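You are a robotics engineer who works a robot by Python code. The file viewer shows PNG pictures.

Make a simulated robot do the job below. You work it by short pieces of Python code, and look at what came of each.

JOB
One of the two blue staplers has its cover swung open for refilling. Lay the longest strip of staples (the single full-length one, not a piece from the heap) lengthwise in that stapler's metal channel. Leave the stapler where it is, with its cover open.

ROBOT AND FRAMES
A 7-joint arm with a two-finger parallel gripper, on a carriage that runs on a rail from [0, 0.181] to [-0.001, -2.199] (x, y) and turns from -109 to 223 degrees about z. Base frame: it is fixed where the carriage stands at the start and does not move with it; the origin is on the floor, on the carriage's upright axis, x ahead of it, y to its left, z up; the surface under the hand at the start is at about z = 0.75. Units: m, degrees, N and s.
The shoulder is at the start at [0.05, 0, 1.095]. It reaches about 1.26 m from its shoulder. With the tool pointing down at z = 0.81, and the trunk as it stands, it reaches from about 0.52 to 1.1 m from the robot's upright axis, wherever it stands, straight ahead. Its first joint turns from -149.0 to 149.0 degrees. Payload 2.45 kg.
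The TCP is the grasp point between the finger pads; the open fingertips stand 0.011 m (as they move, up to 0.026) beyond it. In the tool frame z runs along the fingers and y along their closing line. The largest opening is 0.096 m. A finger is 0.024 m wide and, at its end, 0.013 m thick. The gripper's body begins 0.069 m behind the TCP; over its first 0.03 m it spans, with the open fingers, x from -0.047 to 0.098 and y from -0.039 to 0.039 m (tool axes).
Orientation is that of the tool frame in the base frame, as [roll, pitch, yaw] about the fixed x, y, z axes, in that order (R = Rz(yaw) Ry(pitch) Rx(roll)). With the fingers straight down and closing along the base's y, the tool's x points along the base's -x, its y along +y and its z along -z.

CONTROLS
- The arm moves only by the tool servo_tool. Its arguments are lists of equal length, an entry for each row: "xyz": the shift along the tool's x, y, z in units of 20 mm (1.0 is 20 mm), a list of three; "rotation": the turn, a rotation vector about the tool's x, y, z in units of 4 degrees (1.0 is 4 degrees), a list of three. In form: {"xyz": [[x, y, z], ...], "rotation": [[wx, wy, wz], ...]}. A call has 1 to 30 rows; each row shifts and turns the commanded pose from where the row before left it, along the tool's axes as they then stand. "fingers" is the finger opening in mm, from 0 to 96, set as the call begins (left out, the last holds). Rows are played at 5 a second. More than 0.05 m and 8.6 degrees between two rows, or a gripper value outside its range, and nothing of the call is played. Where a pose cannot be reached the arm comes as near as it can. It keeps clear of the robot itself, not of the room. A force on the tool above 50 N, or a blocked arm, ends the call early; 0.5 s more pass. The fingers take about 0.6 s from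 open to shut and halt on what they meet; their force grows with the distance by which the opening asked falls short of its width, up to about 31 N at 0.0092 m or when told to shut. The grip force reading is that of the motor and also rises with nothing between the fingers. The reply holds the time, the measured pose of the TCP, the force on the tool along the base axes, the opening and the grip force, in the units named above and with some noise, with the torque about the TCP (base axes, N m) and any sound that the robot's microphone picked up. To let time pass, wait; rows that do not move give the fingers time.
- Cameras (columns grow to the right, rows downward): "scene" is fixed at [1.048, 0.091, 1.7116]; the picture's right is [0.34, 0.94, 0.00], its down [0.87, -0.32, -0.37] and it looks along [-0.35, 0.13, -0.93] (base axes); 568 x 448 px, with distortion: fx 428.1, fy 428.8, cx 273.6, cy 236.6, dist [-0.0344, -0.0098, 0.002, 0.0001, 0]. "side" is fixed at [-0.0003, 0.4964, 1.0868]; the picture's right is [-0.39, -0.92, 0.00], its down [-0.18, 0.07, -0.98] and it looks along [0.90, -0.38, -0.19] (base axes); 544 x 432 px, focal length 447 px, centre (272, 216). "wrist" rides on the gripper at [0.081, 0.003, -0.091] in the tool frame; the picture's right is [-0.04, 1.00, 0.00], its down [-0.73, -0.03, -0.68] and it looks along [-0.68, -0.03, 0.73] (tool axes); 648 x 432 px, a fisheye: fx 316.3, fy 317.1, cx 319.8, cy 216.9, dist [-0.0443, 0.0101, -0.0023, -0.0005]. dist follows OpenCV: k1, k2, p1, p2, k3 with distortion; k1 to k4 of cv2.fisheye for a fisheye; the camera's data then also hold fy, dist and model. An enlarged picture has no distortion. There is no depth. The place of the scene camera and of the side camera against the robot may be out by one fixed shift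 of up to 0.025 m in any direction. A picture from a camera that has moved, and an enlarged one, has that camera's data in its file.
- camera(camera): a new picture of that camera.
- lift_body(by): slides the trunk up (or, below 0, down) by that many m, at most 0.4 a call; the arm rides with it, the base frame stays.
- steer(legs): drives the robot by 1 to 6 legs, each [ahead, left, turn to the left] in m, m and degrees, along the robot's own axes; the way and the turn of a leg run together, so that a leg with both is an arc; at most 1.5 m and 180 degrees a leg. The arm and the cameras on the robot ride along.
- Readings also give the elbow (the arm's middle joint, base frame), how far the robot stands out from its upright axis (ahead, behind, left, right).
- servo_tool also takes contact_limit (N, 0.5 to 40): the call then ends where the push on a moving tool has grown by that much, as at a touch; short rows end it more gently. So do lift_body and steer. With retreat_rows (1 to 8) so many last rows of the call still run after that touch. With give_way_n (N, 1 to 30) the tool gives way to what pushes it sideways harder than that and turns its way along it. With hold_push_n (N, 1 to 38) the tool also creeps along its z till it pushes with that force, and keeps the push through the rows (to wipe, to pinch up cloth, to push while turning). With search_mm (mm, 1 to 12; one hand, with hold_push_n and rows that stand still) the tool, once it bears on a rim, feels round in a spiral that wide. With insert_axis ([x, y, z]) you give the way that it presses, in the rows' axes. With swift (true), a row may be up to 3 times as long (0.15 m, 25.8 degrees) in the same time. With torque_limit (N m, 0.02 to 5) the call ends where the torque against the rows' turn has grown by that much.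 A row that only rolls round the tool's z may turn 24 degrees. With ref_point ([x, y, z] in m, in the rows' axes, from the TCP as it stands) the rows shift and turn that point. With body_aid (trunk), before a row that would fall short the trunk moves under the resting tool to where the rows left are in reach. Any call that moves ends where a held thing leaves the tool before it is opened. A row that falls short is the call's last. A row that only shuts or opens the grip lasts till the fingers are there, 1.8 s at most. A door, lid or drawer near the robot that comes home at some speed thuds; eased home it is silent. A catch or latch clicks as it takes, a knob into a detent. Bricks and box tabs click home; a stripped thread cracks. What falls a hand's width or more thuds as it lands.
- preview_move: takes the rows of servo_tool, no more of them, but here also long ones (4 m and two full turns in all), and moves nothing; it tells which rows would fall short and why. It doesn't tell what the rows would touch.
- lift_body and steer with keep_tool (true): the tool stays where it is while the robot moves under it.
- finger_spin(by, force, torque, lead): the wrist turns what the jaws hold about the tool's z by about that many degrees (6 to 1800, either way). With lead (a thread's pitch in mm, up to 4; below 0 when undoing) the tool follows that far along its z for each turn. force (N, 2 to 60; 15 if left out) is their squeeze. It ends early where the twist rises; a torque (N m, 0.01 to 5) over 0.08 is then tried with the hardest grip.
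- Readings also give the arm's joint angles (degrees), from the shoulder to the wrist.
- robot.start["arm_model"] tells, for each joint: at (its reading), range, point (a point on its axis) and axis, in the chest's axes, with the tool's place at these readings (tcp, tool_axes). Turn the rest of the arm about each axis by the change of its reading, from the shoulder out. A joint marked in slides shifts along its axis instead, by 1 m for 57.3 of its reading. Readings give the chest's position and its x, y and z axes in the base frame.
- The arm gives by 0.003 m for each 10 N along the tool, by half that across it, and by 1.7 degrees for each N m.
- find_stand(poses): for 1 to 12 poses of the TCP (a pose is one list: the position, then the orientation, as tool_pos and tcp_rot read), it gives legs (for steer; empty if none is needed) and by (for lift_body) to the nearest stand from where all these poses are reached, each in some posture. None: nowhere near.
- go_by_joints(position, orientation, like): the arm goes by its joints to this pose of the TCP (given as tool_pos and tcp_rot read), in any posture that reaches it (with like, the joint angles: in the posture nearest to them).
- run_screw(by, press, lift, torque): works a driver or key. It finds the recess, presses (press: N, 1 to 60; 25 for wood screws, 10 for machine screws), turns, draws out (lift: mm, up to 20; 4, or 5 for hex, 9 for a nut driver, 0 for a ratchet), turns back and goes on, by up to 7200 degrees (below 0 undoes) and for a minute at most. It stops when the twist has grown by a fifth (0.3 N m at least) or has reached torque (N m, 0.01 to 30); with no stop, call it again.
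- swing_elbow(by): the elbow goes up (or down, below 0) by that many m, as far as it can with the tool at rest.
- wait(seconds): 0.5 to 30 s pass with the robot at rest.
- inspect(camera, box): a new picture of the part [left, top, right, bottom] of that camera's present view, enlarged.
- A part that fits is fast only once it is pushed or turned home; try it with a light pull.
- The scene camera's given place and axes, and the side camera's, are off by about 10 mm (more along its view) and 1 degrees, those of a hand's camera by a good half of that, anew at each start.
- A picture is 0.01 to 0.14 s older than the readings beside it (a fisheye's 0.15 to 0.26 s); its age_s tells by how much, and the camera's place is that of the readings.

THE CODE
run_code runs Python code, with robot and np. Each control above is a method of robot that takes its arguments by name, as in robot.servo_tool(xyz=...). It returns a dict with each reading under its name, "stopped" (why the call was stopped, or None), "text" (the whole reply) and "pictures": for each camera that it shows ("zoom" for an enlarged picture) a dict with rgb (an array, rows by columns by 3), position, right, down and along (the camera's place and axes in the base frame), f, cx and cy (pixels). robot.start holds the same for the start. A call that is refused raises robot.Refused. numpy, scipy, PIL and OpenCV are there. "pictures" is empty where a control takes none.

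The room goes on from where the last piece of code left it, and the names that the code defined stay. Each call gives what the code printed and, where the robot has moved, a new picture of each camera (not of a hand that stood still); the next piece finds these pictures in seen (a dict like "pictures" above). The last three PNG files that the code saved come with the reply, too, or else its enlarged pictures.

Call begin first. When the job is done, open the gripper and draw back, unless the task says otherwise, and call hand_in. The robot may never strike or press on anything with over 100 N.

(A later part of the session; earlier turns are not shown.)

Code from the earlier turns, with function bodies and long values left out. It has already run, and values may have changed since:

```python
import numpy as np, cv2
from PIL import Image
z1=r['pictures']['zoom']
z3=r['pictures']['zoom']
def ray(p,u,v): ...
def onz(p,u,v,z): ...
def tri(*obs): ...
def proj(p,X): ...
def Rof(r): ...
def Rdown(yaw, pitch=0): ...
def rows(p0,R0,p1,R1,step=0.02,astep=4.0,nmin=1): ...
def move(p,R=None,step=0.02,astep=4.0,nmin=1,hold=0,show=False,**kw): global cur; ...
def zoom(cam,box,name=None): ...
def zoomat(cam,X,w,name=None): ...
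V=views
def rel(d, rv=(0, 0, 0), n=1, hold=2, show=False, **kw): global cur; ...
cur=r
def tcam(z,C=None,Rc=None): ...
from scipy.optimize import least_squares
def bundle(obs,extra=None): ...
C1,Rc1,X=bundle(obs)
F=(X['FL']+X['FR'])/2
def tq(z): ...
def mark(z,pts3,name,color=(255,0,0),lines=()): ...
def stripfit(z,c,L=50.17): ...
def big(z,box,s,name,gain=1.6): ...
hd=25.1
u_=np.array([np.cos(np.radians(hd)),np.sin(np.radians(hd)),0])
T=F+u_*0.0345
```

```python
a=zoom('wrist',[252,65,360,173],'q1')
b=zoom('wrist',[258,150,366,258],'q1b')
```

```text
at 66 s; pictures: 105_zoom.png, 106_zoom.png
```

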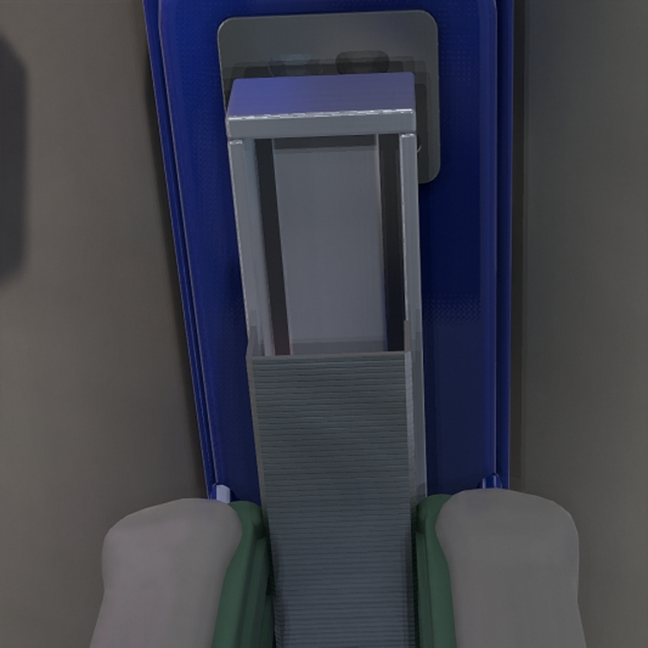

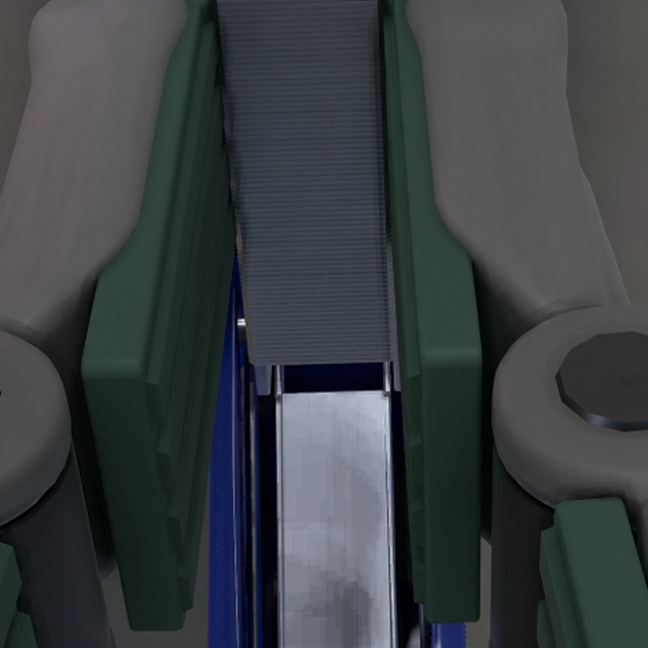

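```python
q=tq(V['q1']);qb=tq(V['q1b'])
stripfit(V['q0'],[(231,169),(349,165),(267,514),(360,513)])
for h in [49,50,51,52]:
    z=h/1000
    fl,fr=onz(q,226,117,z)*1000,onz(q,416,110,z)*1000
    il,ir=onz(q,243,143,z)*1000,onz(q,401,138,z)*1000
    rl,rr=onz(qb,258,394,z)*1000,onz(qb,401,390,z)*1000
    ril,rir=onz(qb,271,394,z)*1000,onz(qb,392,390,z)*1000
    d=(fl+fr-rl-rr)/2
    print(h,'front',fl,fr,'inner',il,ir,'\n  rear',rl,rr,ril,rir,'len',np.linalg.norm(d),'yaw',np.degrees(np.arctan2(d[1],d[0])))
print(np.linalg.norm((X['RL']+X['RR'])/2-F))
```

```text
centre [ 1.1414 -0.0057 22.6486] yaw -0.11864694779800762 w 12.814089780312498 12.803903884681057
49 front [35.5924 -8.9543 49.    ] [35.6209  7.2583 49.    ] inner [33.4163 -7.7153 49.    ] [33.3759  5.9075 49.    ] 
  rear [-51.2006  -8.5422  49.    ] [-51.1989   6.8134  49.    ] [-51.2532  -7.1483  49.    ] [-51.1625   5.8489  49.    ] len 86.80642825548395 yaw 0.010807587713018818
50 front [35.2759 -9.061  50.    ] [35.3045  7.2623 50.    ] inner [33.0848 -7.8136 50.    ] [33.0442  5.9023 50.    ] 
  rear [-52.11   -8.646  50.   ] [-52.1082   6.8144  50.    ] [-52.163   -7.2426  50.    ] [-52.0716   5.8433  50.    ] len 87.39933614959307 yaw 0.01080758771301877
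51 front [34.9593 -9.1677 51.    ] [34.9882  7.2664 51.    ] inner [32.7534 -7.9118 51.    ] [32.7125  5.8971 51.    ] 
  rear [-53.0194  -8.7499  51.    ] [-53.0176   6.8154  51.    ] [-53.0727  -7.337   51.    ] [-52.9807   5.8377  51.    ] len 87.99224404370219 yaw 0.010807587713019297
52 front [34.6428 -9.2744 52.    ] [34.6718  7.2704 52.    ] inner [32.422 -8.01  52.   ] [32.3808  5.892  52.    ] 
  rear [-53.9288  -8.8538  52.    ] [-53.927    6.8164  52.    ] [-53.9825  -7.4313  52.    ] [-53.8899   5.8322  52.    ] len 88.58515193781128 yaw 0.010807587713019536
0.08641733781589438
at 66 s; pictures: none, as the robot has not moved
```

```python
rel([0,-0.6,15],n=8,hold=4)
a=zoom('wrist',[252,75,360,183],'q2')
b=zoom('wrist',[258,150,366,258],'q2b')
c=zoomat('side',np.array(cur['tool_pos'])+[-0.02,-0.02,-0.025],70,'q2s')
```

```text
pos [0.905, 0.5573, 0.8184] rot [-179.9, 0.0, -155.1] F [0.2, 0.4, 0.0] M [-0.01, 0.0, 0.0] w 0.013 11.9 stop None
at 69 s; pictures: scene, wrist, side, 108_zoom.png, 109_zoom.png, 111_zoom.png
```

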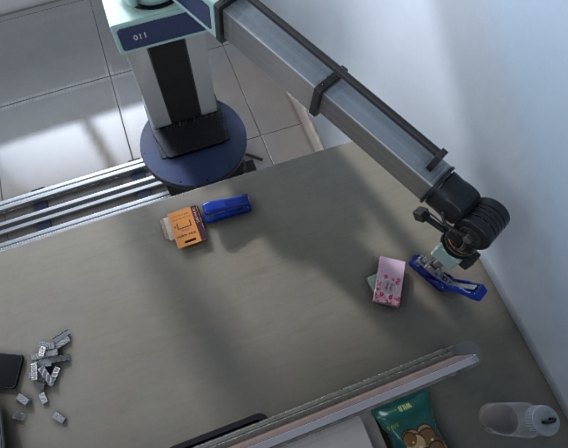

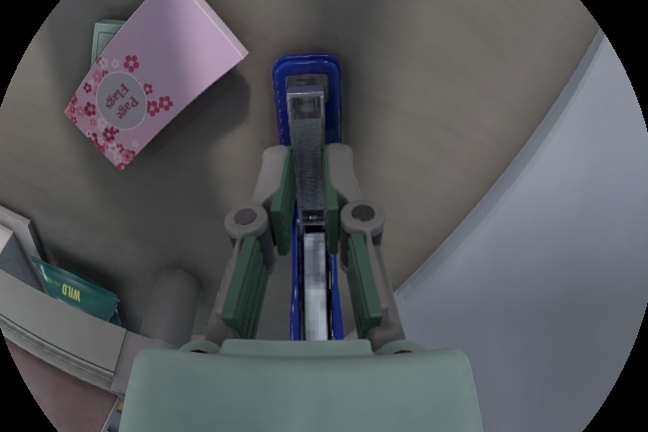

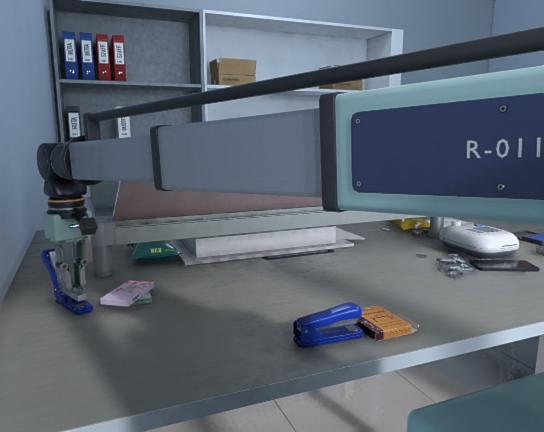

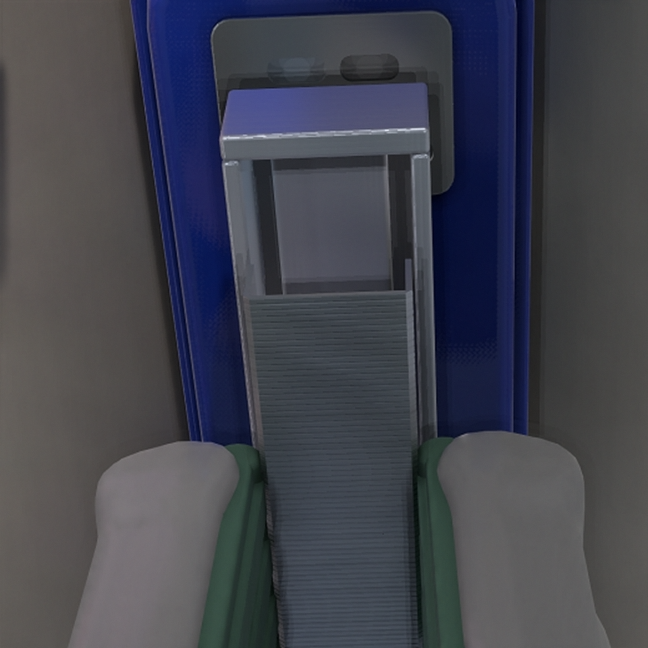

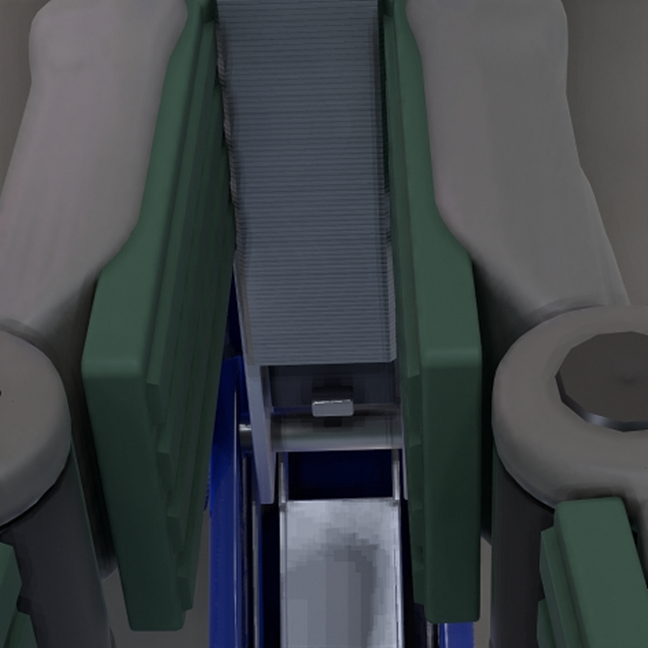

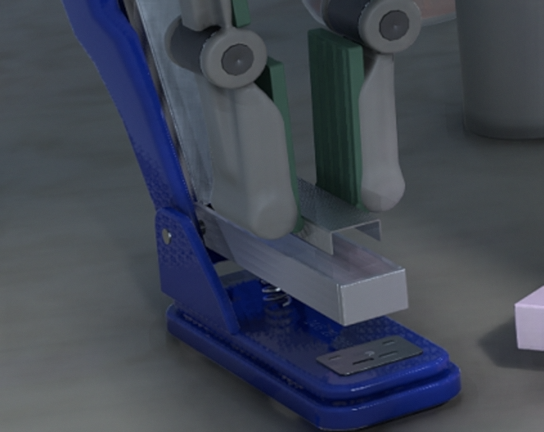

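```python
def chan(za,zb,f,i,r,L=86.9):
    q=tq(za);qb=tq(zb)
    def g(h):
        z=h/1000
        return [onz(q,*p,z)*1000 for p in f],[onz(q,*p,z)*1000 for p in i],[onz(qb,*p,z)*1000 for p in r]
    def ln(h):
        a,b,c=g(h);return (a[0][0]+a[1][0])/2-np.mean([p[0] for p in c])
    h=least_squares(lambda h:[ln(h[0])-L],[35.]).x[0]
    a,b,c=g(h);print('h',h,'\nfront',a,'\ninner',b,'mid',(b[0][1]+b[1][1])/2,'\nrear',c)
chan(V['q2'],V['q2b'],[(220,139),(430,132)],[(239,165),(412,160)],[(259,503),(274,503),(402,500)])
q=tq(V['q2']);print('strip near',onz(q,248,296,0.0229)*1000,onz(q,412,290,0.0229)*1000,'legs',onz(q,250,265,0.0285)*1000,onz(q,411,259,0.0285)*1000)
qb=tq(V['q2b']);print('strip far',onz(qb,250,365,0.0229)*1000,onz(qb,390,362,0.0229)*1000)
```

```text
h 34.67603467136877 
front [array([33.5868, -8.3153, 34.676 ]), array([33.5733,  8.0241, 34.676 ])] 
inner [array([31.5275, -7.0376, 34.676 ]), array([31.4597,  6.5658, 34.676 ])] mid -0.23589927499319696 
rear [array([-53.2584,  -8.0474,  34.676 ]), array([-53.3176,  -6.5134,  34.676 ]), array([-53.3838,   6.5964,  34.676 ])]
strip near [26.1597 -6.1075 22.9   ] [26.2099  6.2973 22.9   ] legs [26.0975 -6.3047 28.5   ] [26.1528  6.2743 28.5   ]
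strip far [-24.0324  -6.2781  22.9   ] [-24.1409   5.8978  22.9   ]
at 69 s; pictures: none, as the robot has not moved
```

```python
rel([0,-0.1,4.8],n=6,hold=4,contact_limit=2)
a=zoom('wrist',[252,75,360,183],'q3')
b=zoom('wrist',[258,150,366,258],'q3b')
c=zoomat('side',np.array(cur['tool_pos'])+[-0.02,-0.02,-0.02],70,'q3s')
```

```text
pos [0.9073, 0.5577, 0.8127] rot [-179.9, 0.0, -155.1] F [0.5, 0.2, 0.9] M [-0.01, 0.01, -0.02] w 0.013 11.9 stop None
at 71 s; pictures: scene, wrist, side, 114_zoom.png, 115_zoom.png, 117_zoom.png
```

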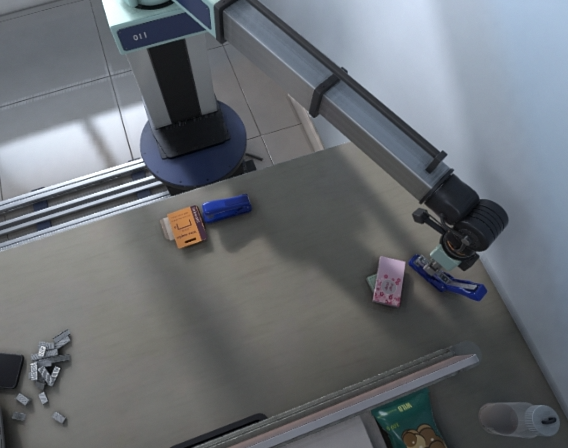

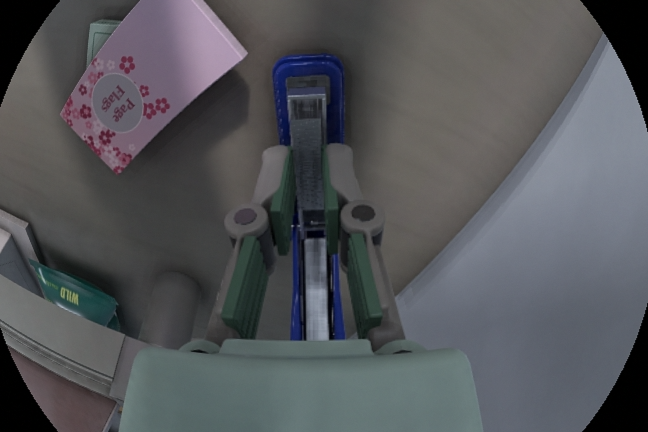

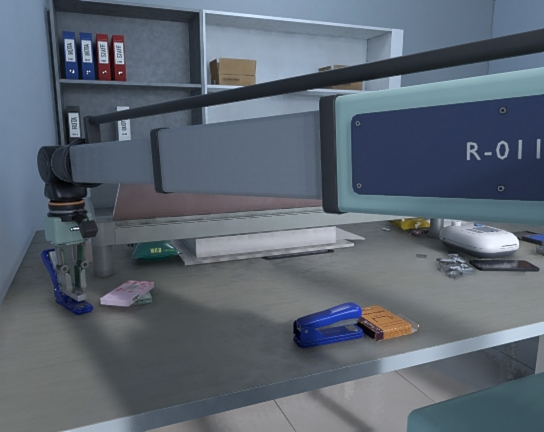

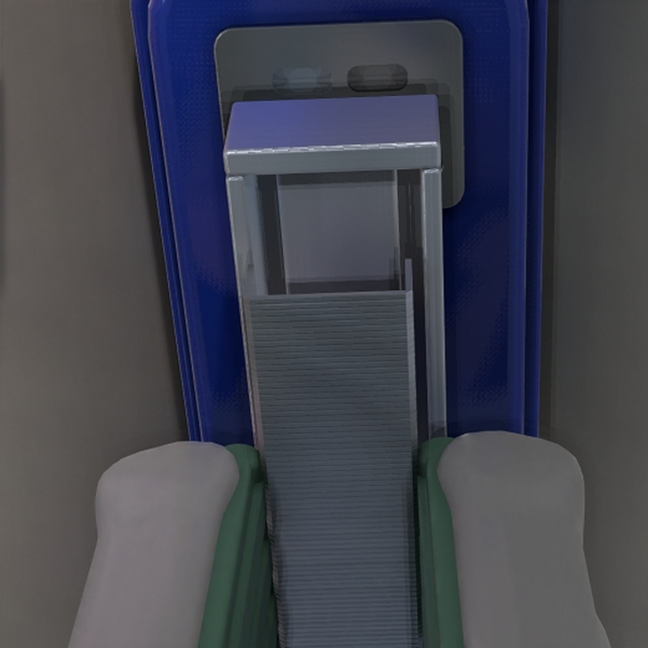

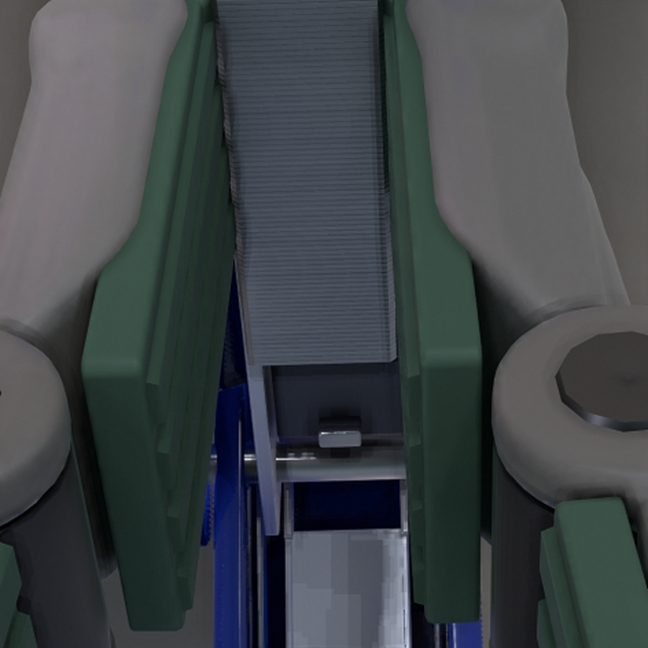

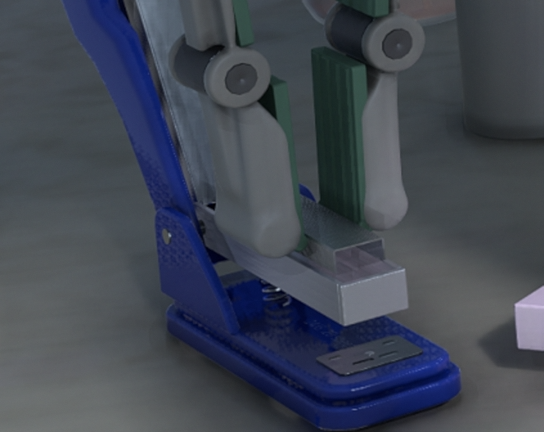

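```python
chan(V['q3'],V['q3b'],[(224,154),(441,146)],[(243,180),(423,175)],[(264,535),(279,534)])
```

```text
h 29.505935252444445 
front [array([34.3606, -7.5465, 29.5059]), array([34.4062,  8.7741, 29.5059])] 
inner [array([32.358 , -6.3094, 29.5059]), array([32.2759,  7.372 , 29.5059])] mid 0.5313171529588225 
rear [array([-52.5601,  -7.3024,  29.5059]), array([-52.473 ,  -5.7938,  29.5059])]
at 71 s; pictures: none, as the robot has not moved
```

```python
def track(z,ref='q3',box=(205,90,460,200)):
    l,t,r_,b=box
    g=lambda a:cv2.cvtColor(a,cv2.COLOR_RGB2GRAY).astype(np.float32)
    m=cv2.matchTemplate(g(z['rgb']),g(V[ref]['rgb'])[t:b,l:r_],cv2.TM_CCOEFF_NORMED)
    _,s,_,(x,y)=cv2.minMaxLoc(m)
    sub=lambda a,b,c:0.5*(a-c)/(a-2*b+c)
    return x+sub(*m[y,x-1:x+2])-l,y+sub(*m[y-1:y+2,x])-t,s
def off(name='tmp',h=0.0295):
    z=zoom('wrist',[252,75,360,183],name);dx,dy,s=track(z)
    p=onz(tq(z),333+dx,177.5+dy,h)*1000
    print('  shift px',round(dx,1),round(dy,1),round(s,3),'inner front mid',p);return p
p=off()
for i in range(5):
    if abs(p[1])<0.17:break
    rel([0,float(np.clip(p[1]*0.5,-0.25,0.25)),0],hold=4);p=off()
```

```text
shift px -0.0 -0.0 0.999 inner front mid [32.3193  0.5357 29.5   ]
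pos [0.9059, 0.5573, 0.8133] rot [-179.9, 0.0, -155.1] F [0.5, 0.6, -0.4] M [-0.02, 0.0, 0.02] w 0.013 11.3 stop None
  shift px -8.5 9.8 0.966 inner front mid [31.5977 -0.1579 29.5   ]
at 72 s; pictures: scene, wrist, side, 119_zoom.png, 121_zoom.png
```

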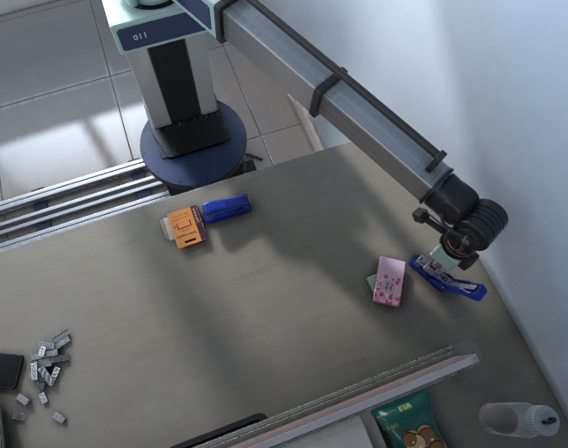

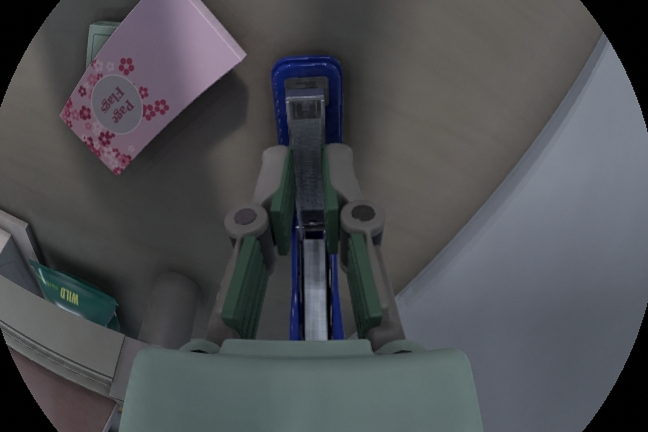

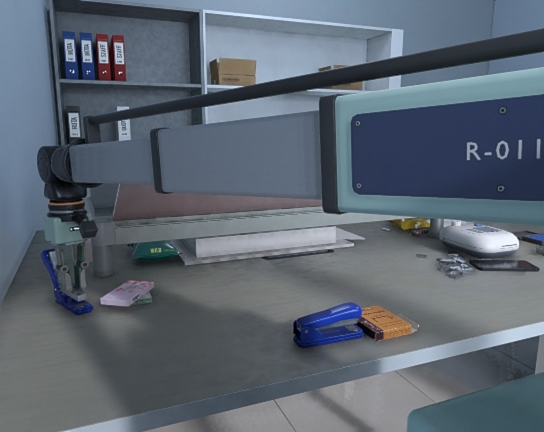

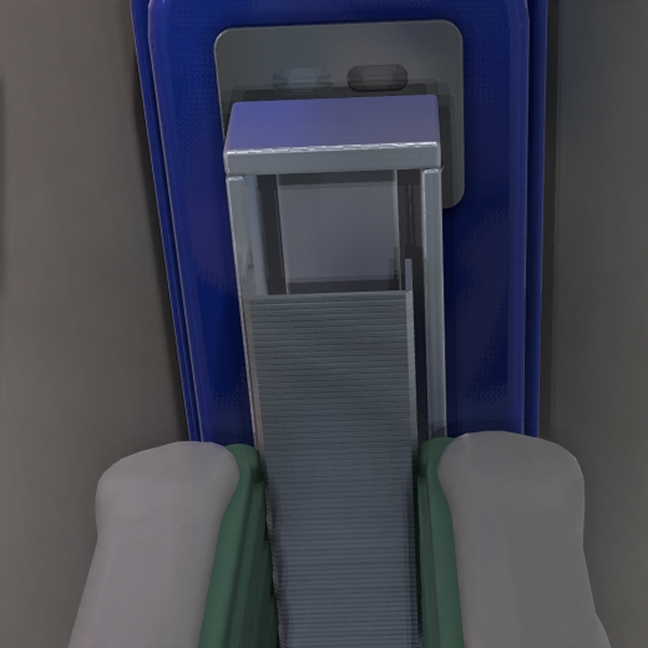

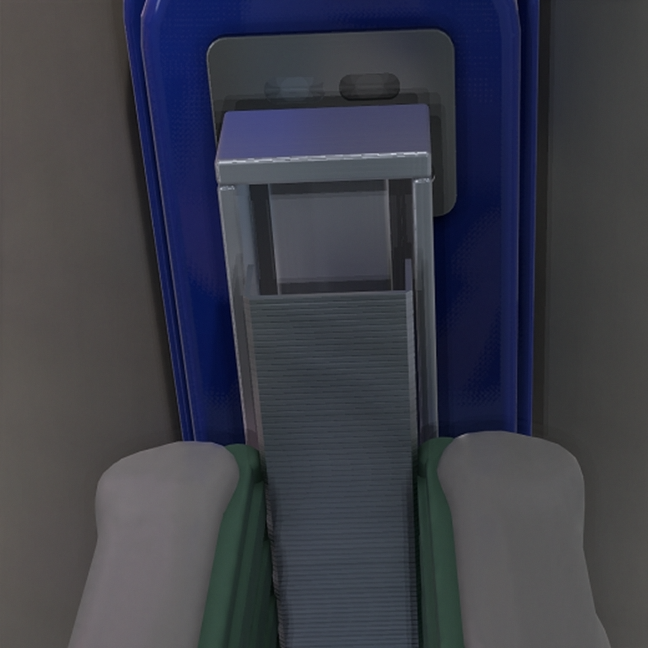

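```python
rel([0,0,2.2],n=5,hold=4,contact_limit=2)
print(cur['text'])
p=off('q4',h=0.0275)
b=zoom('wrist',[258,150,366,258],'q4b')
c=zoomat('side',np.array(cur['tool_pos'])+[-0.02,-0.02,-0.02],70,'q4s')
```

```text
pos [0.9073, 0.5556, 0.8126] rot [180.0, 0.0, -155.0] F [-0.6, 1.0, -0.3] M [0.02, 0.0, 0.01] w 0.013 11.8 stop None
time: 74.1
tool_pos: [0.9073, 0.5556, 0.8126]
tcp_rot: [180.0, 0.0, -155.0]
force: [-0.6, 1.0, -0.3]
mean force: [-0.18, 0.47, 0.53]
moment: [0.02, 0.0, 0.01]
grip_width: 0.013
finger_force: 11.8
joint angles: [-24.4, 86.0, 13.9, 13.9, 0.0, -86.0, -0.3]
elbow: [0.8141, 0.5142, 1.0354]
joints allow a turn about the tool's z of: [170.0, -170.0]
trunk travel left (down, up): [-0.6, 0.11]
robot x, y, heading: [0.0, 0.1652, 0.1]
stands out: [0.959, 0.267, 0.439, 2.572]
chest position: [0.0003, 0.1631, 1.0948]
chest axes: [[1.0, 0.0041, 0.0], [-0.0041, 1.0, 0.0], [0.0, 0.0, 1.0]]
  shift px -5.9 3.5 0.953 inner front mid [32.8527  0.174  27.5   ]
at 74 s; pictures: scene, wrist, side, 124_zoom.png, 125_zoom.png, 127_zoom.png
```

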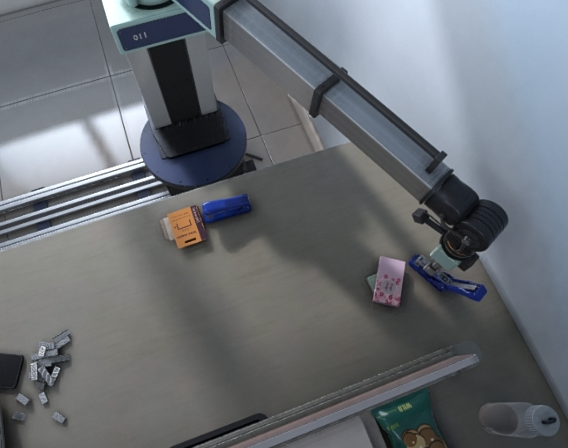

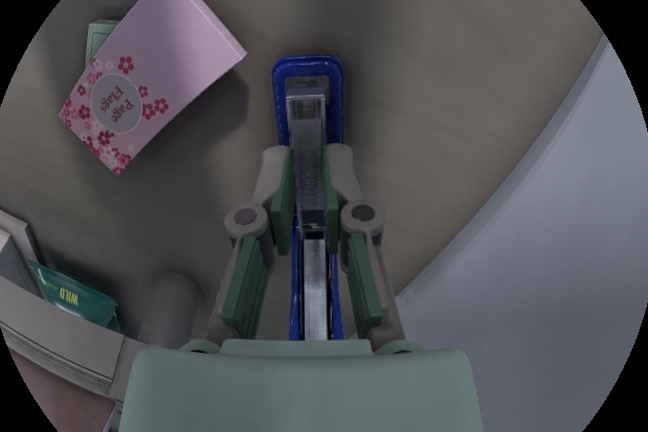

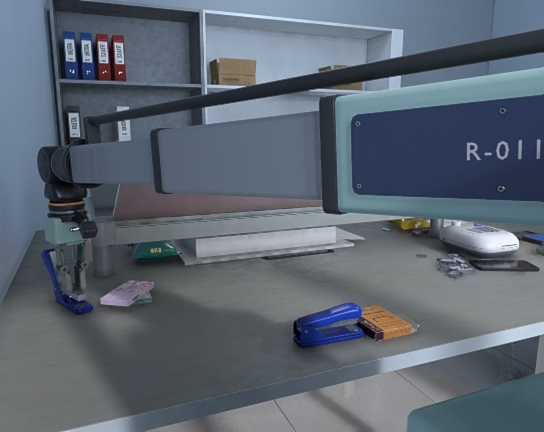

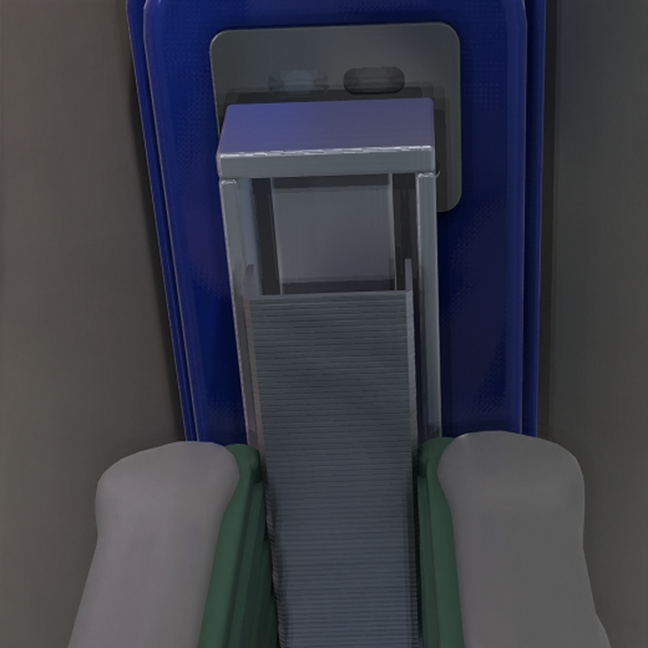

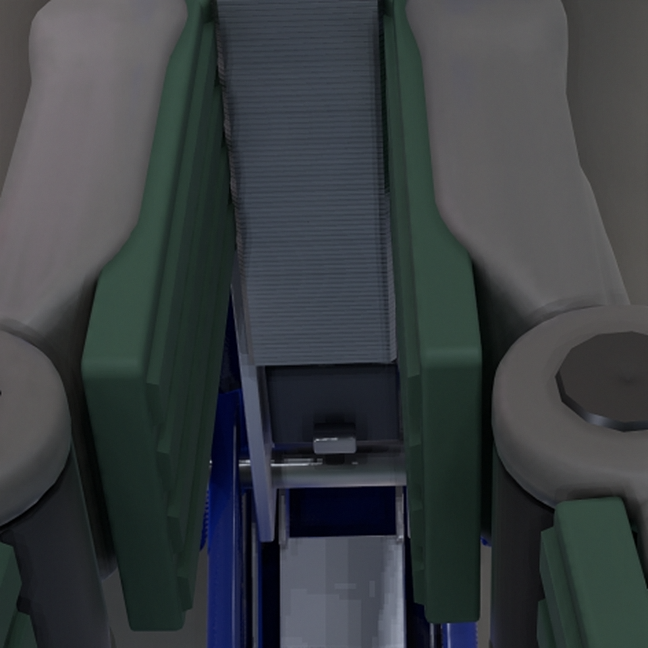

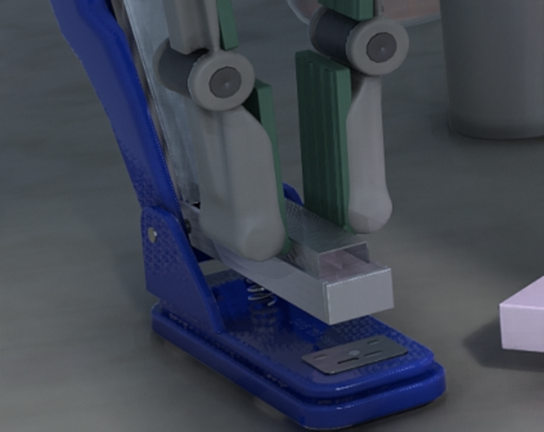

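```python
chan(V['q4'],V['q4b'],[(217,158),(436,149)],[(236,184),(418,179)],[(259,541),(274,540)])
for n in ['q1b','q2b','q3b','q4b']:
    print(n,track(V[n],'q3b',(270,330,385,385)),track(V[n],'q3b',(70,330,160,400)))
for n in ['q2','q3','q4']:
    print(n,track(V[n],'q3',(280,280,395,330)))
im=np.hstack([V['q3b']['rgb'][280:560,220:440],V['q4b']['rgb'][280:560,220:440]])
Image.fromarray(np.clip(cv2.resize(im,None,fx=2.5,fy=2.5,interpolation=cv2.INTER_CUBIC)*1.8,0,255).astype(np.uint8)).save('a.png')
big(V['q4s'],(230,180,420,330),5,'b.png')
```

```text
h 28.620936358859325 
front [array([34.4142, -8.0012, 28.6209]), array([34.529 ,  8.3829, 28.6209])] 
inner [array([32.4194, -6.7766, 28.6209]), array([32.333 ,  6.9826, 28.6209])] mid 0.10296346647835852 
rear [array([-52.472 ,  -7.764 ,  28.6209]), array([-52.3848,  -6.2609,  28.6209])]
q1b (np.float32(-0.3738098), np.float32(0.06185913), 0.8647336363792419) (np.float32(-0.03240204), np.float32(-0.0022583008), 0.9893618226051331)
q2b (np.float32(-1.9631653), np.float32(0.07470703), 0.9867225289344788) (np.float32(-0.0071258545), np.float32(0.041748047), 0.9970896244049072)
q3b (np.float32(0.010803223), np.float32(0.003540039), 0.9999988675117493) (np.float32(-0.0036697388), np.float32(0.0013122559), 0.999999463558197)
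q4b (np.float32(-5.543152), np.float32(0.097076416), 0.9901857376098633) (np.float32(-0.0036010742), np.float32(-0.1015625), 0.9953813552856445)
q2 (np.float32(-3.4729004), np.float32(0.062164307), 0.9240099191665649)
q3 (np.float32(0.0010375977), np.float32(-0.0035095215), 0.9999989867210388)
q4 (np.float32(-5.827881), np.float32(0.17843628), 0.9658368825912476)
at 74 s; pictures: a.png, b.png
```

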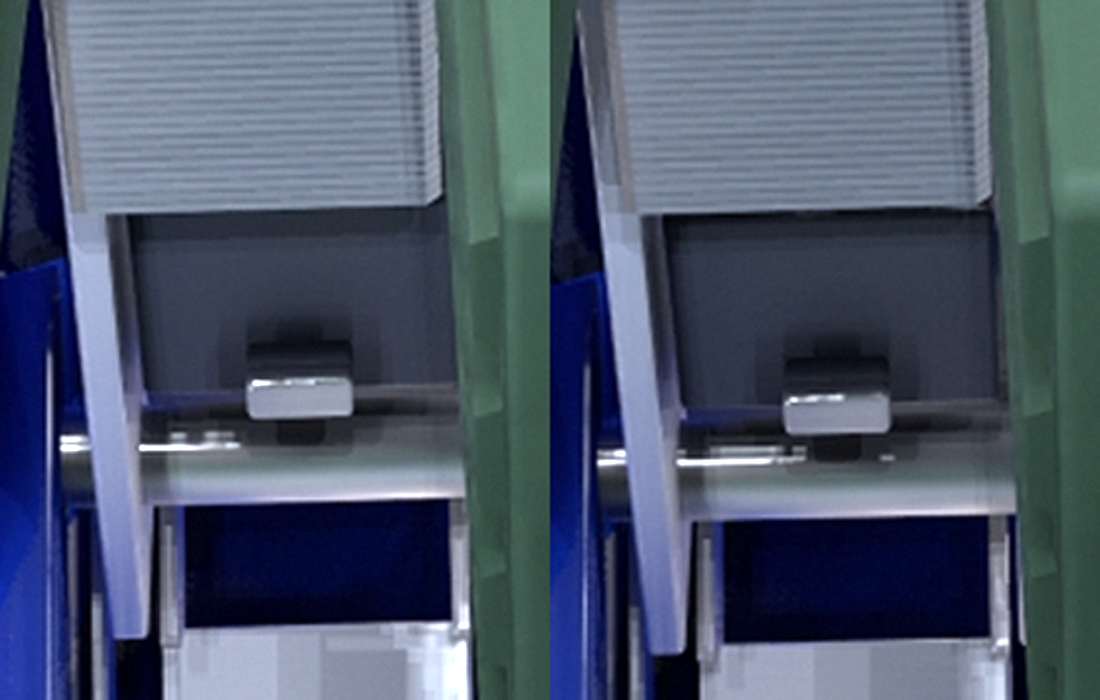

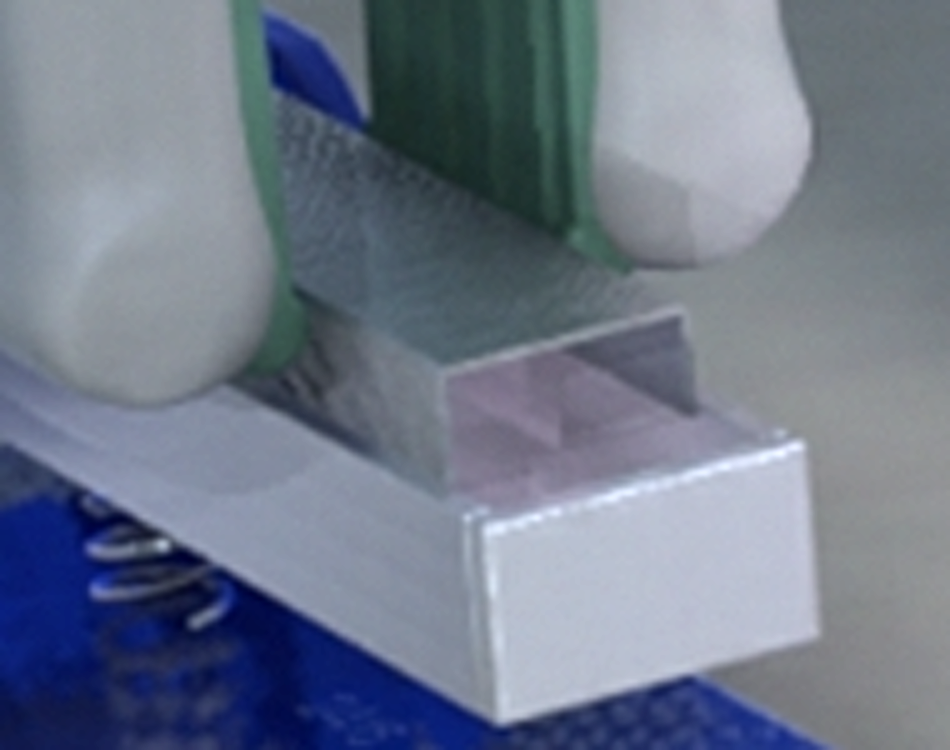

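```python
rel([0,0.1,1.0],n=3,hold=6,contact_limit=2)
print(cur.get('mean force'))
p=off('q5',h=0.0275)
b=zoom('wrist',[258,150,366,258],'q5b')
c=zoom('side',[36,262,106,318],'q5s')
```

```text
pos [0.9067, 0.556, 0.8121] rot [-179.9, 0.1, -155.1] F [0.5, 0.3, 0.5] M [-0.01, 0.0, 0.02] w 0.013 11.9 stop None
[0.09, 0.06, -0.14]
  shift px -7.0 14.4 0.948 inner front mid [32.0352  0.0407 27.5   ]
at 76 s; pictures: scene, wrist, side, 130_zoom.png, 131_zoom.png, 132_zoom.png
```

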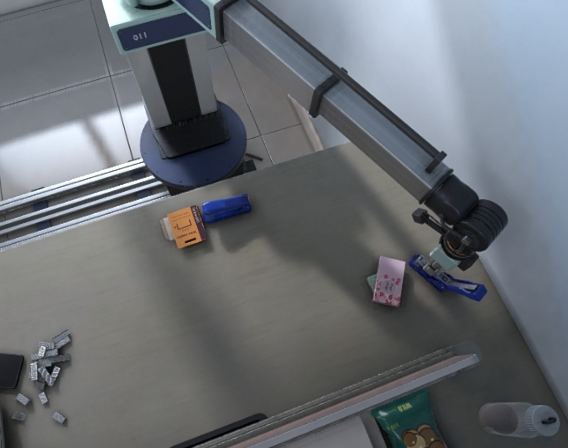

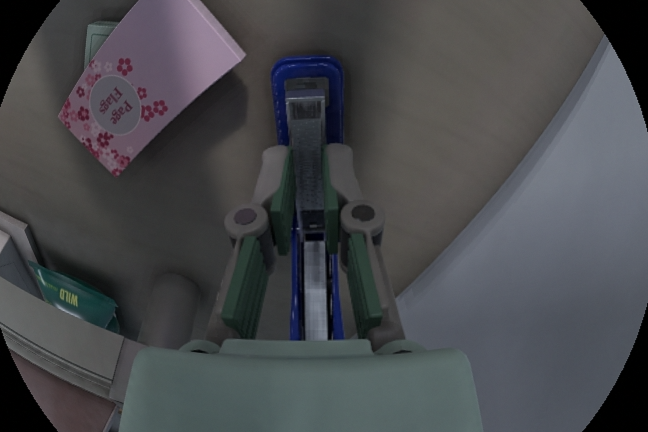

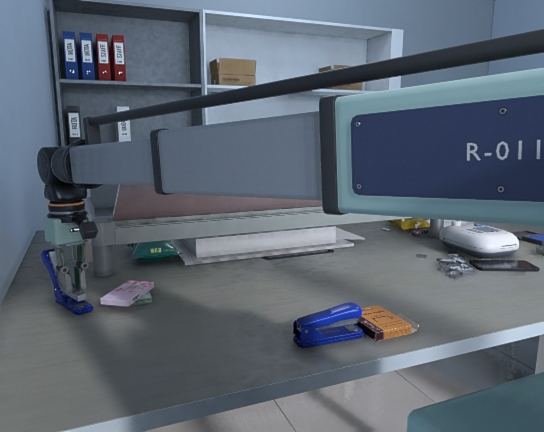

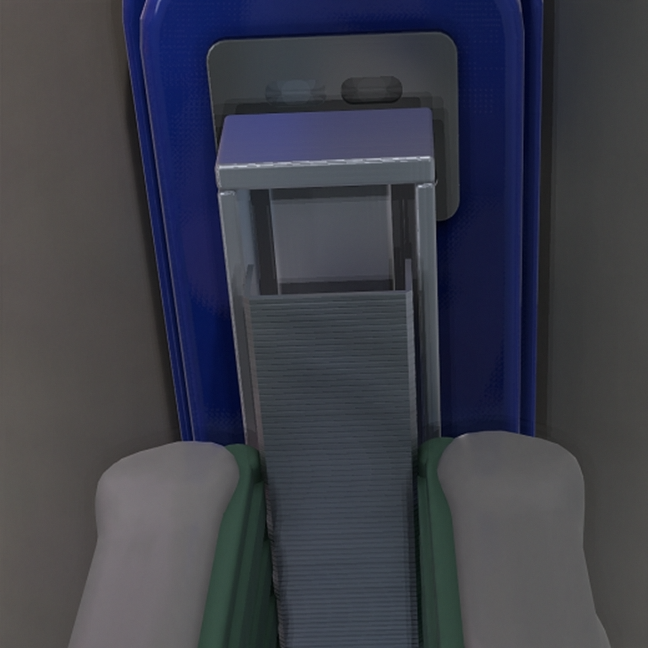

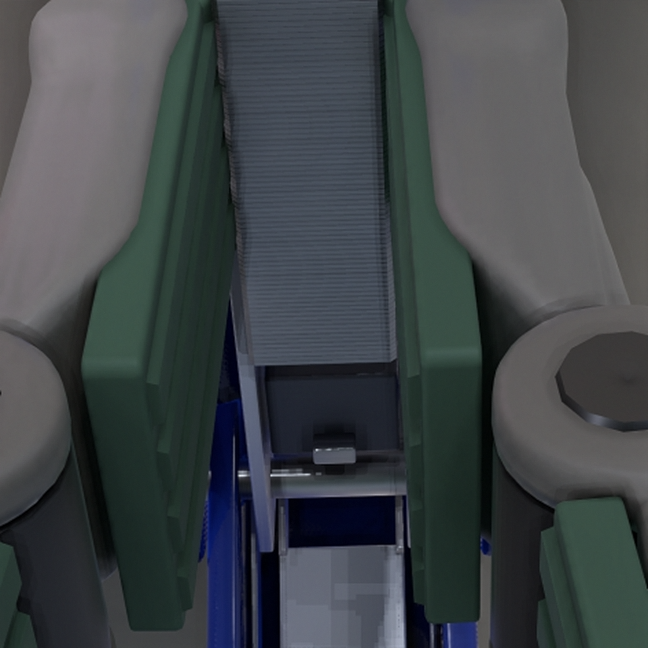

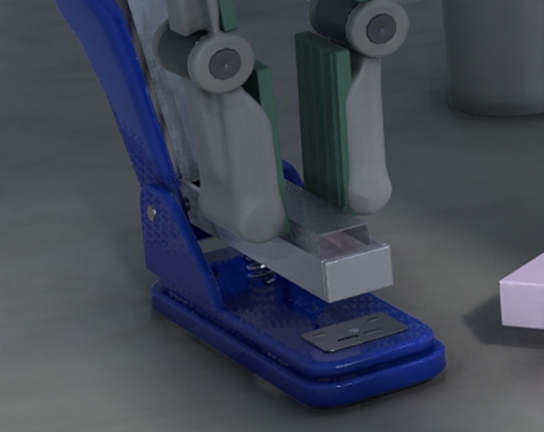

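```python
chan(V['q5'],V['q5b'],[(216,168),(435,160)],[(235,195),(417,190)],[(259,552),(274,551)])
rel([0,0,1.3],n=3,hold=6,contact_limit=2)
print(cur.get('mean force'))
p=off('q6',h=0.0265)
b=zoom('wrist',[258,150,366,258],'q6b')
c=zoom('side',[36,262,106,318],'q6s')
```

```text
h 27.4285789745358 
front [array([34.1296, -8.016 , 27.4286]), array([34.172 ,  8.2773, 27.4286])] 
inner [array([32.0622, -6.8073, 27.4286]), array([31.9772,  6.883 , 27.4286])] mid 0.03782096495876397 
rear [array([-52.793 ,  -7.7426,  27.4286]), array([-52.7054,  -6.2448,  27.4286])]
pos [0.9064, 0.5558, 0.8096] rot [-179.9, 0.2, -155.1] F [0.1, 0.2, 1.2] M [0.01, 0.03, -0.03] w 0.013 12.2 stop None
[0.41, 0.06, 1.55]
  shift px -7.7 21.2 0.921 inner front mid [31.9284  0.0104 26.5   ]
at 78 s; pictures: scene, wrist, side, 135_zoom.png, 136_zoom.png, 137_zoom.png
```

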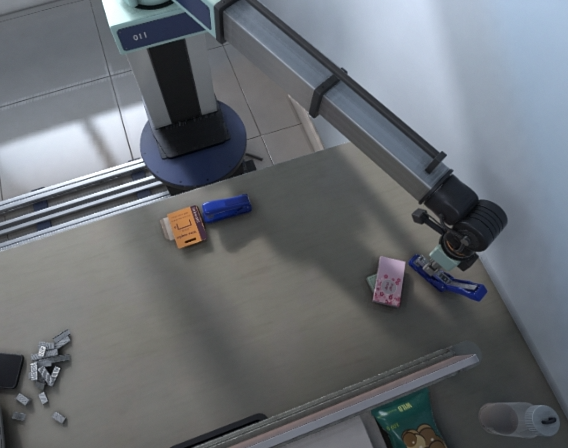

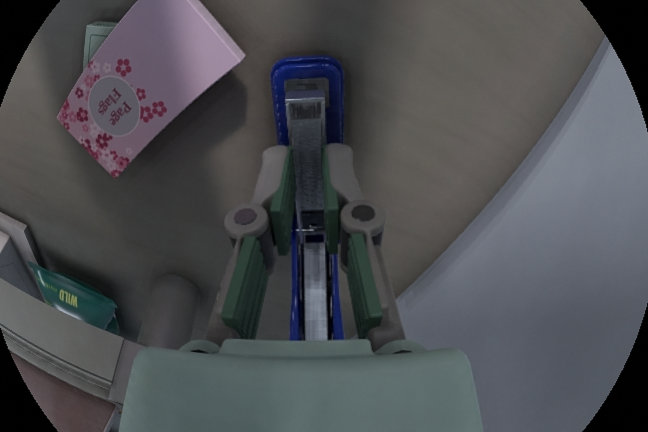

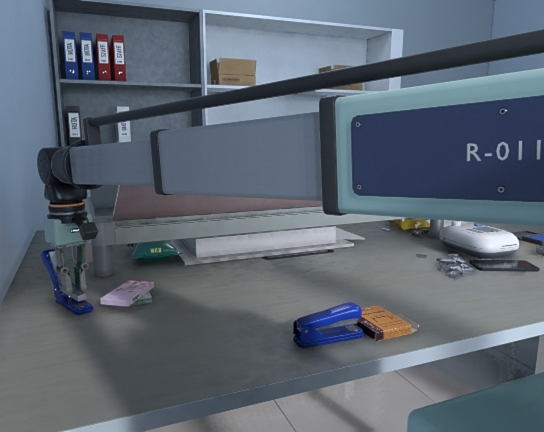

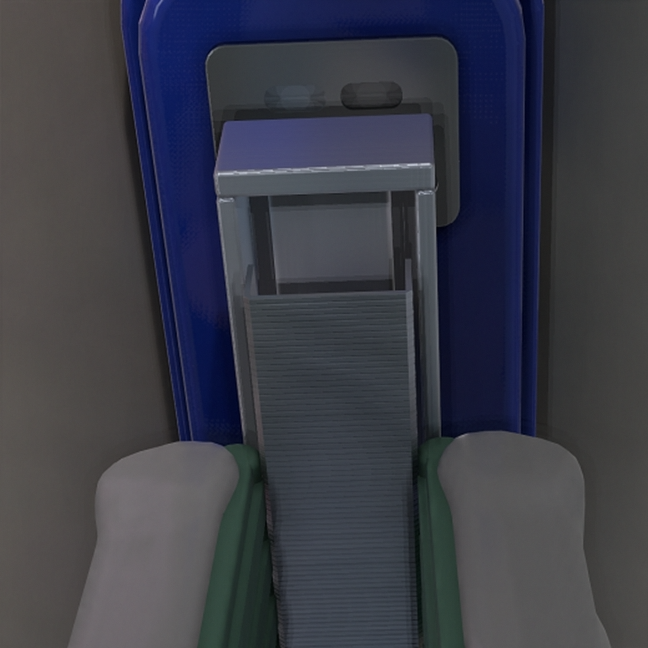

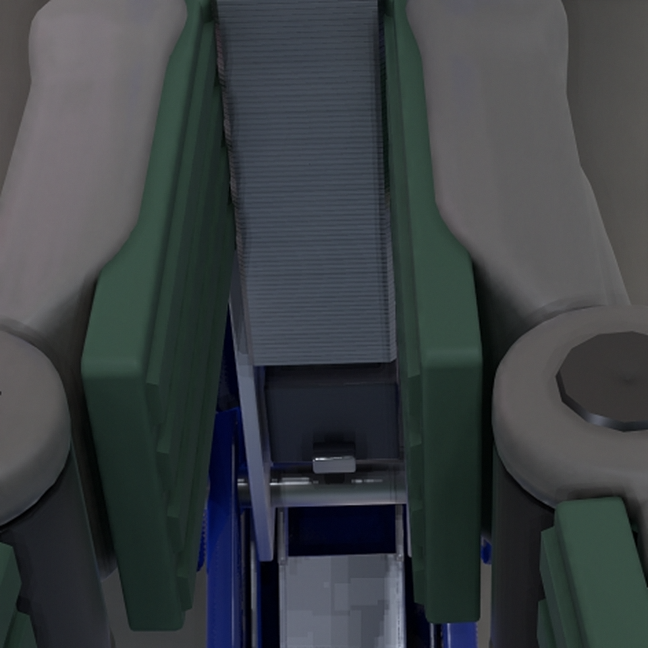

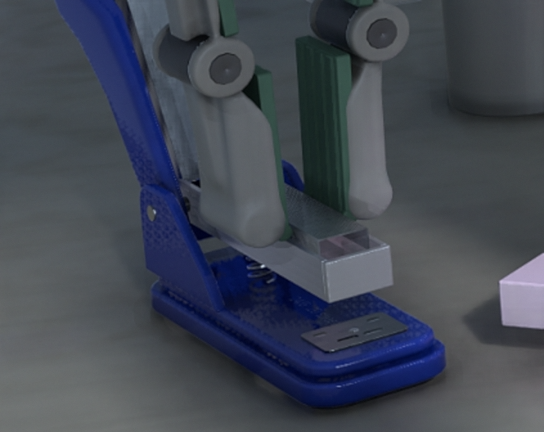

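```python
rel([0,0,0],hold=5,fingers=19,show=True)
a=zoom('wrist',[240,75,380,235],'r0')
c=zoom('side',[36,262,106,318],'r0s')
```

```text
time: 79.7
tool_pos: [0.9075, 0.5568, 0.8097]
tcp_rot: [-179.9, 0.2, -155.1]
force: [0.2, -0.2, 0.0]
mean force: [-0.04, -0.02, 0.28]
moment: [0.01, -0.05, -0.01]
grip_width: 0.0186
finger_force: 0.0
joint angles: [-24.5, 85.8, 13.9, 13.9, 0.0, -85.8, -0.2]
elbow: [0.8163, 0.5118, 1.0352]
joints allow a turn about the tool's z of: [170.0, -170.0]
trunk travel left (down, up): [-0.6, 0.11]
robot x, y, heading: [0.0, 0.1652, 0.1]
stands out: [0.958, 0.267, 0.44, 2.572]
chest position: [0.0003, 0.163, 1.0948]
chest axes: [[1.0, 0.0041, 0.0], [-0.0041, 1.0, 0.0], [0.0, 0.0, 1.0]]
at 80 s; pictures: scene, wrist, side, 140_zoom.png, 141_zoom.png
```

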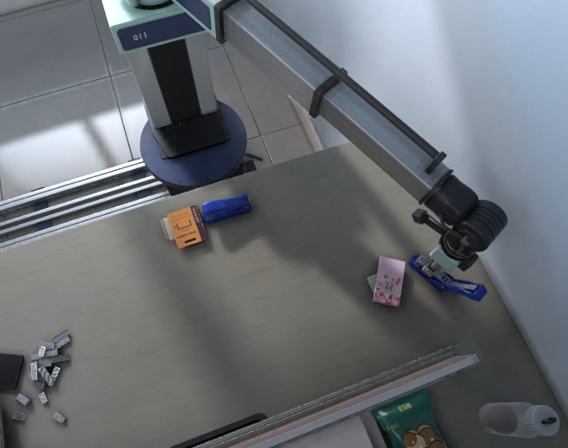

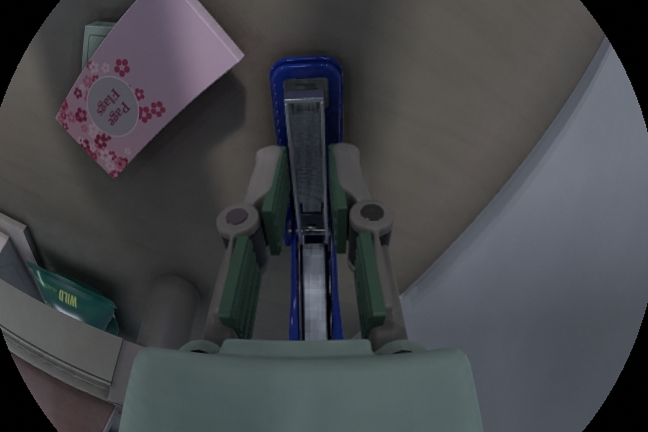

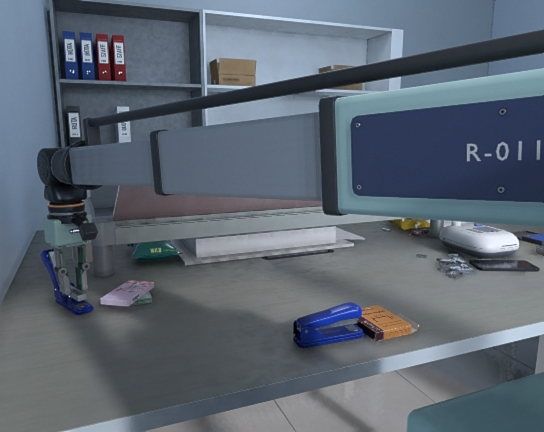

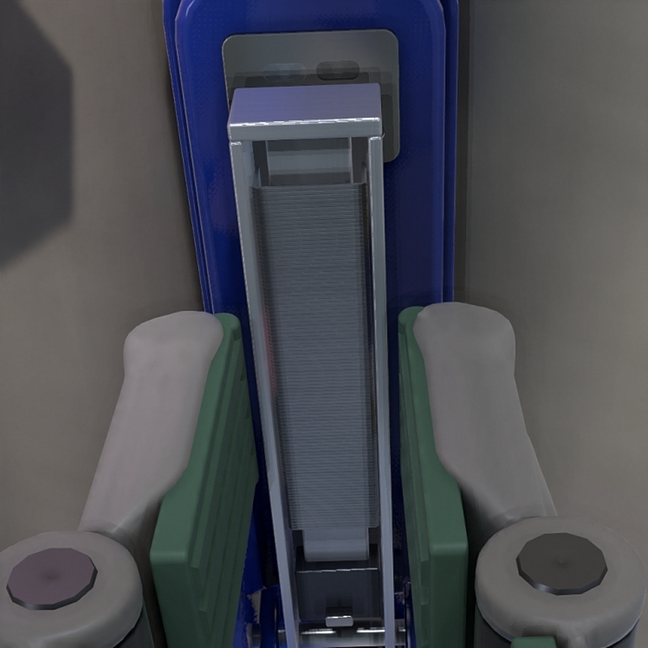

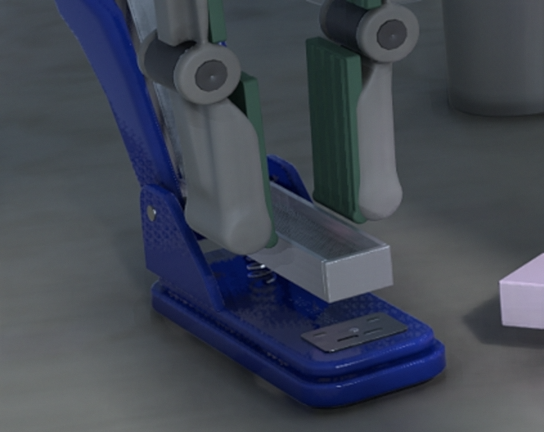

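```python
rel([0,0,-30],n=6,hold=1)
rel([25,0,-25],n=4,hold=4,fingers=96)
a=zoomat('wrist',[0.907,0.557,0.783],150,'e0')
move([0.76,0.36,0.98],Rdown(10),step=0.02,hold=3)
r=robot.wait(seconds=2);cur=r;print(r['text'])
e1=zoom('scene',[400,235,500,315],'e1')
e2=zoom('side',[20,235,130,325],'e2')
V['z1']=z1;V['z3']=z3
print(track(e1,'z1',(230,230,500,380)),track(e2,'z3',(100,50,260,340)))
```

```text
pos [0.9064, 0.558, 0.8398] rot [-179.9, 0.2, -155.1] F [0.0, 0.4, -0.2] M [-0.01, 0.02, -0.02] w 0.0186 0.0 stop None
pos [0.8834, 0.5459, 0.8625] rot [179.7, -0.2, -155.1] F [0.5, 1.2, 0.7] M [0.0, 0.01, 0.02] w 0.0958 0.2 stop None
pos [0.7628, 0.3597, 0.9814] rot [-179.9, 0.1, -169.6] F [-0.4, -0.4, 0.2] w 0.0958 0.0 stop None
time: 88.3
tool_pos: [0.7629, 0.3598, 0.9815]
tcp_rot: [-179.8, 0.1, -169.6]
force: [0.3, 0.4, -0.8]
mean force: [-0.07, 0.1, 0.13]
moment: [0.0, 0.03, 0.01]
grip_width: 0.0958
finger_force: 0.1
joint angles: [-15.3, 97.9, 8.2, 8.2, -0.2, -97.8, 5.1]
elbow: [0.6668, 0.3361, 1.1839]
trunk travel left (down, up): [-0.6, 0.11]
robot x, y, heading: [0.0, 0.1652, 0.1]
stands out: [0.812, 0.267, 0.325, 2.572]
chest position: [0.0003, 0.163, 1.0948]
chest axes: [[1.0, 0.0041, 0.0], [-0.0041, 1.0, 0.0], [0.0, 0.0, 1.0]]
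(np.float32(0.631485), np.float32(0.87760925), 0.9821978807449341) (np.float32(-0.033996582), np.float32(0.14159393), 0.979843258857727)
at 88 s; pictures: scene, wrist, side, 146_zoom.png, 149_zoom.png, 150_zoom.png
```

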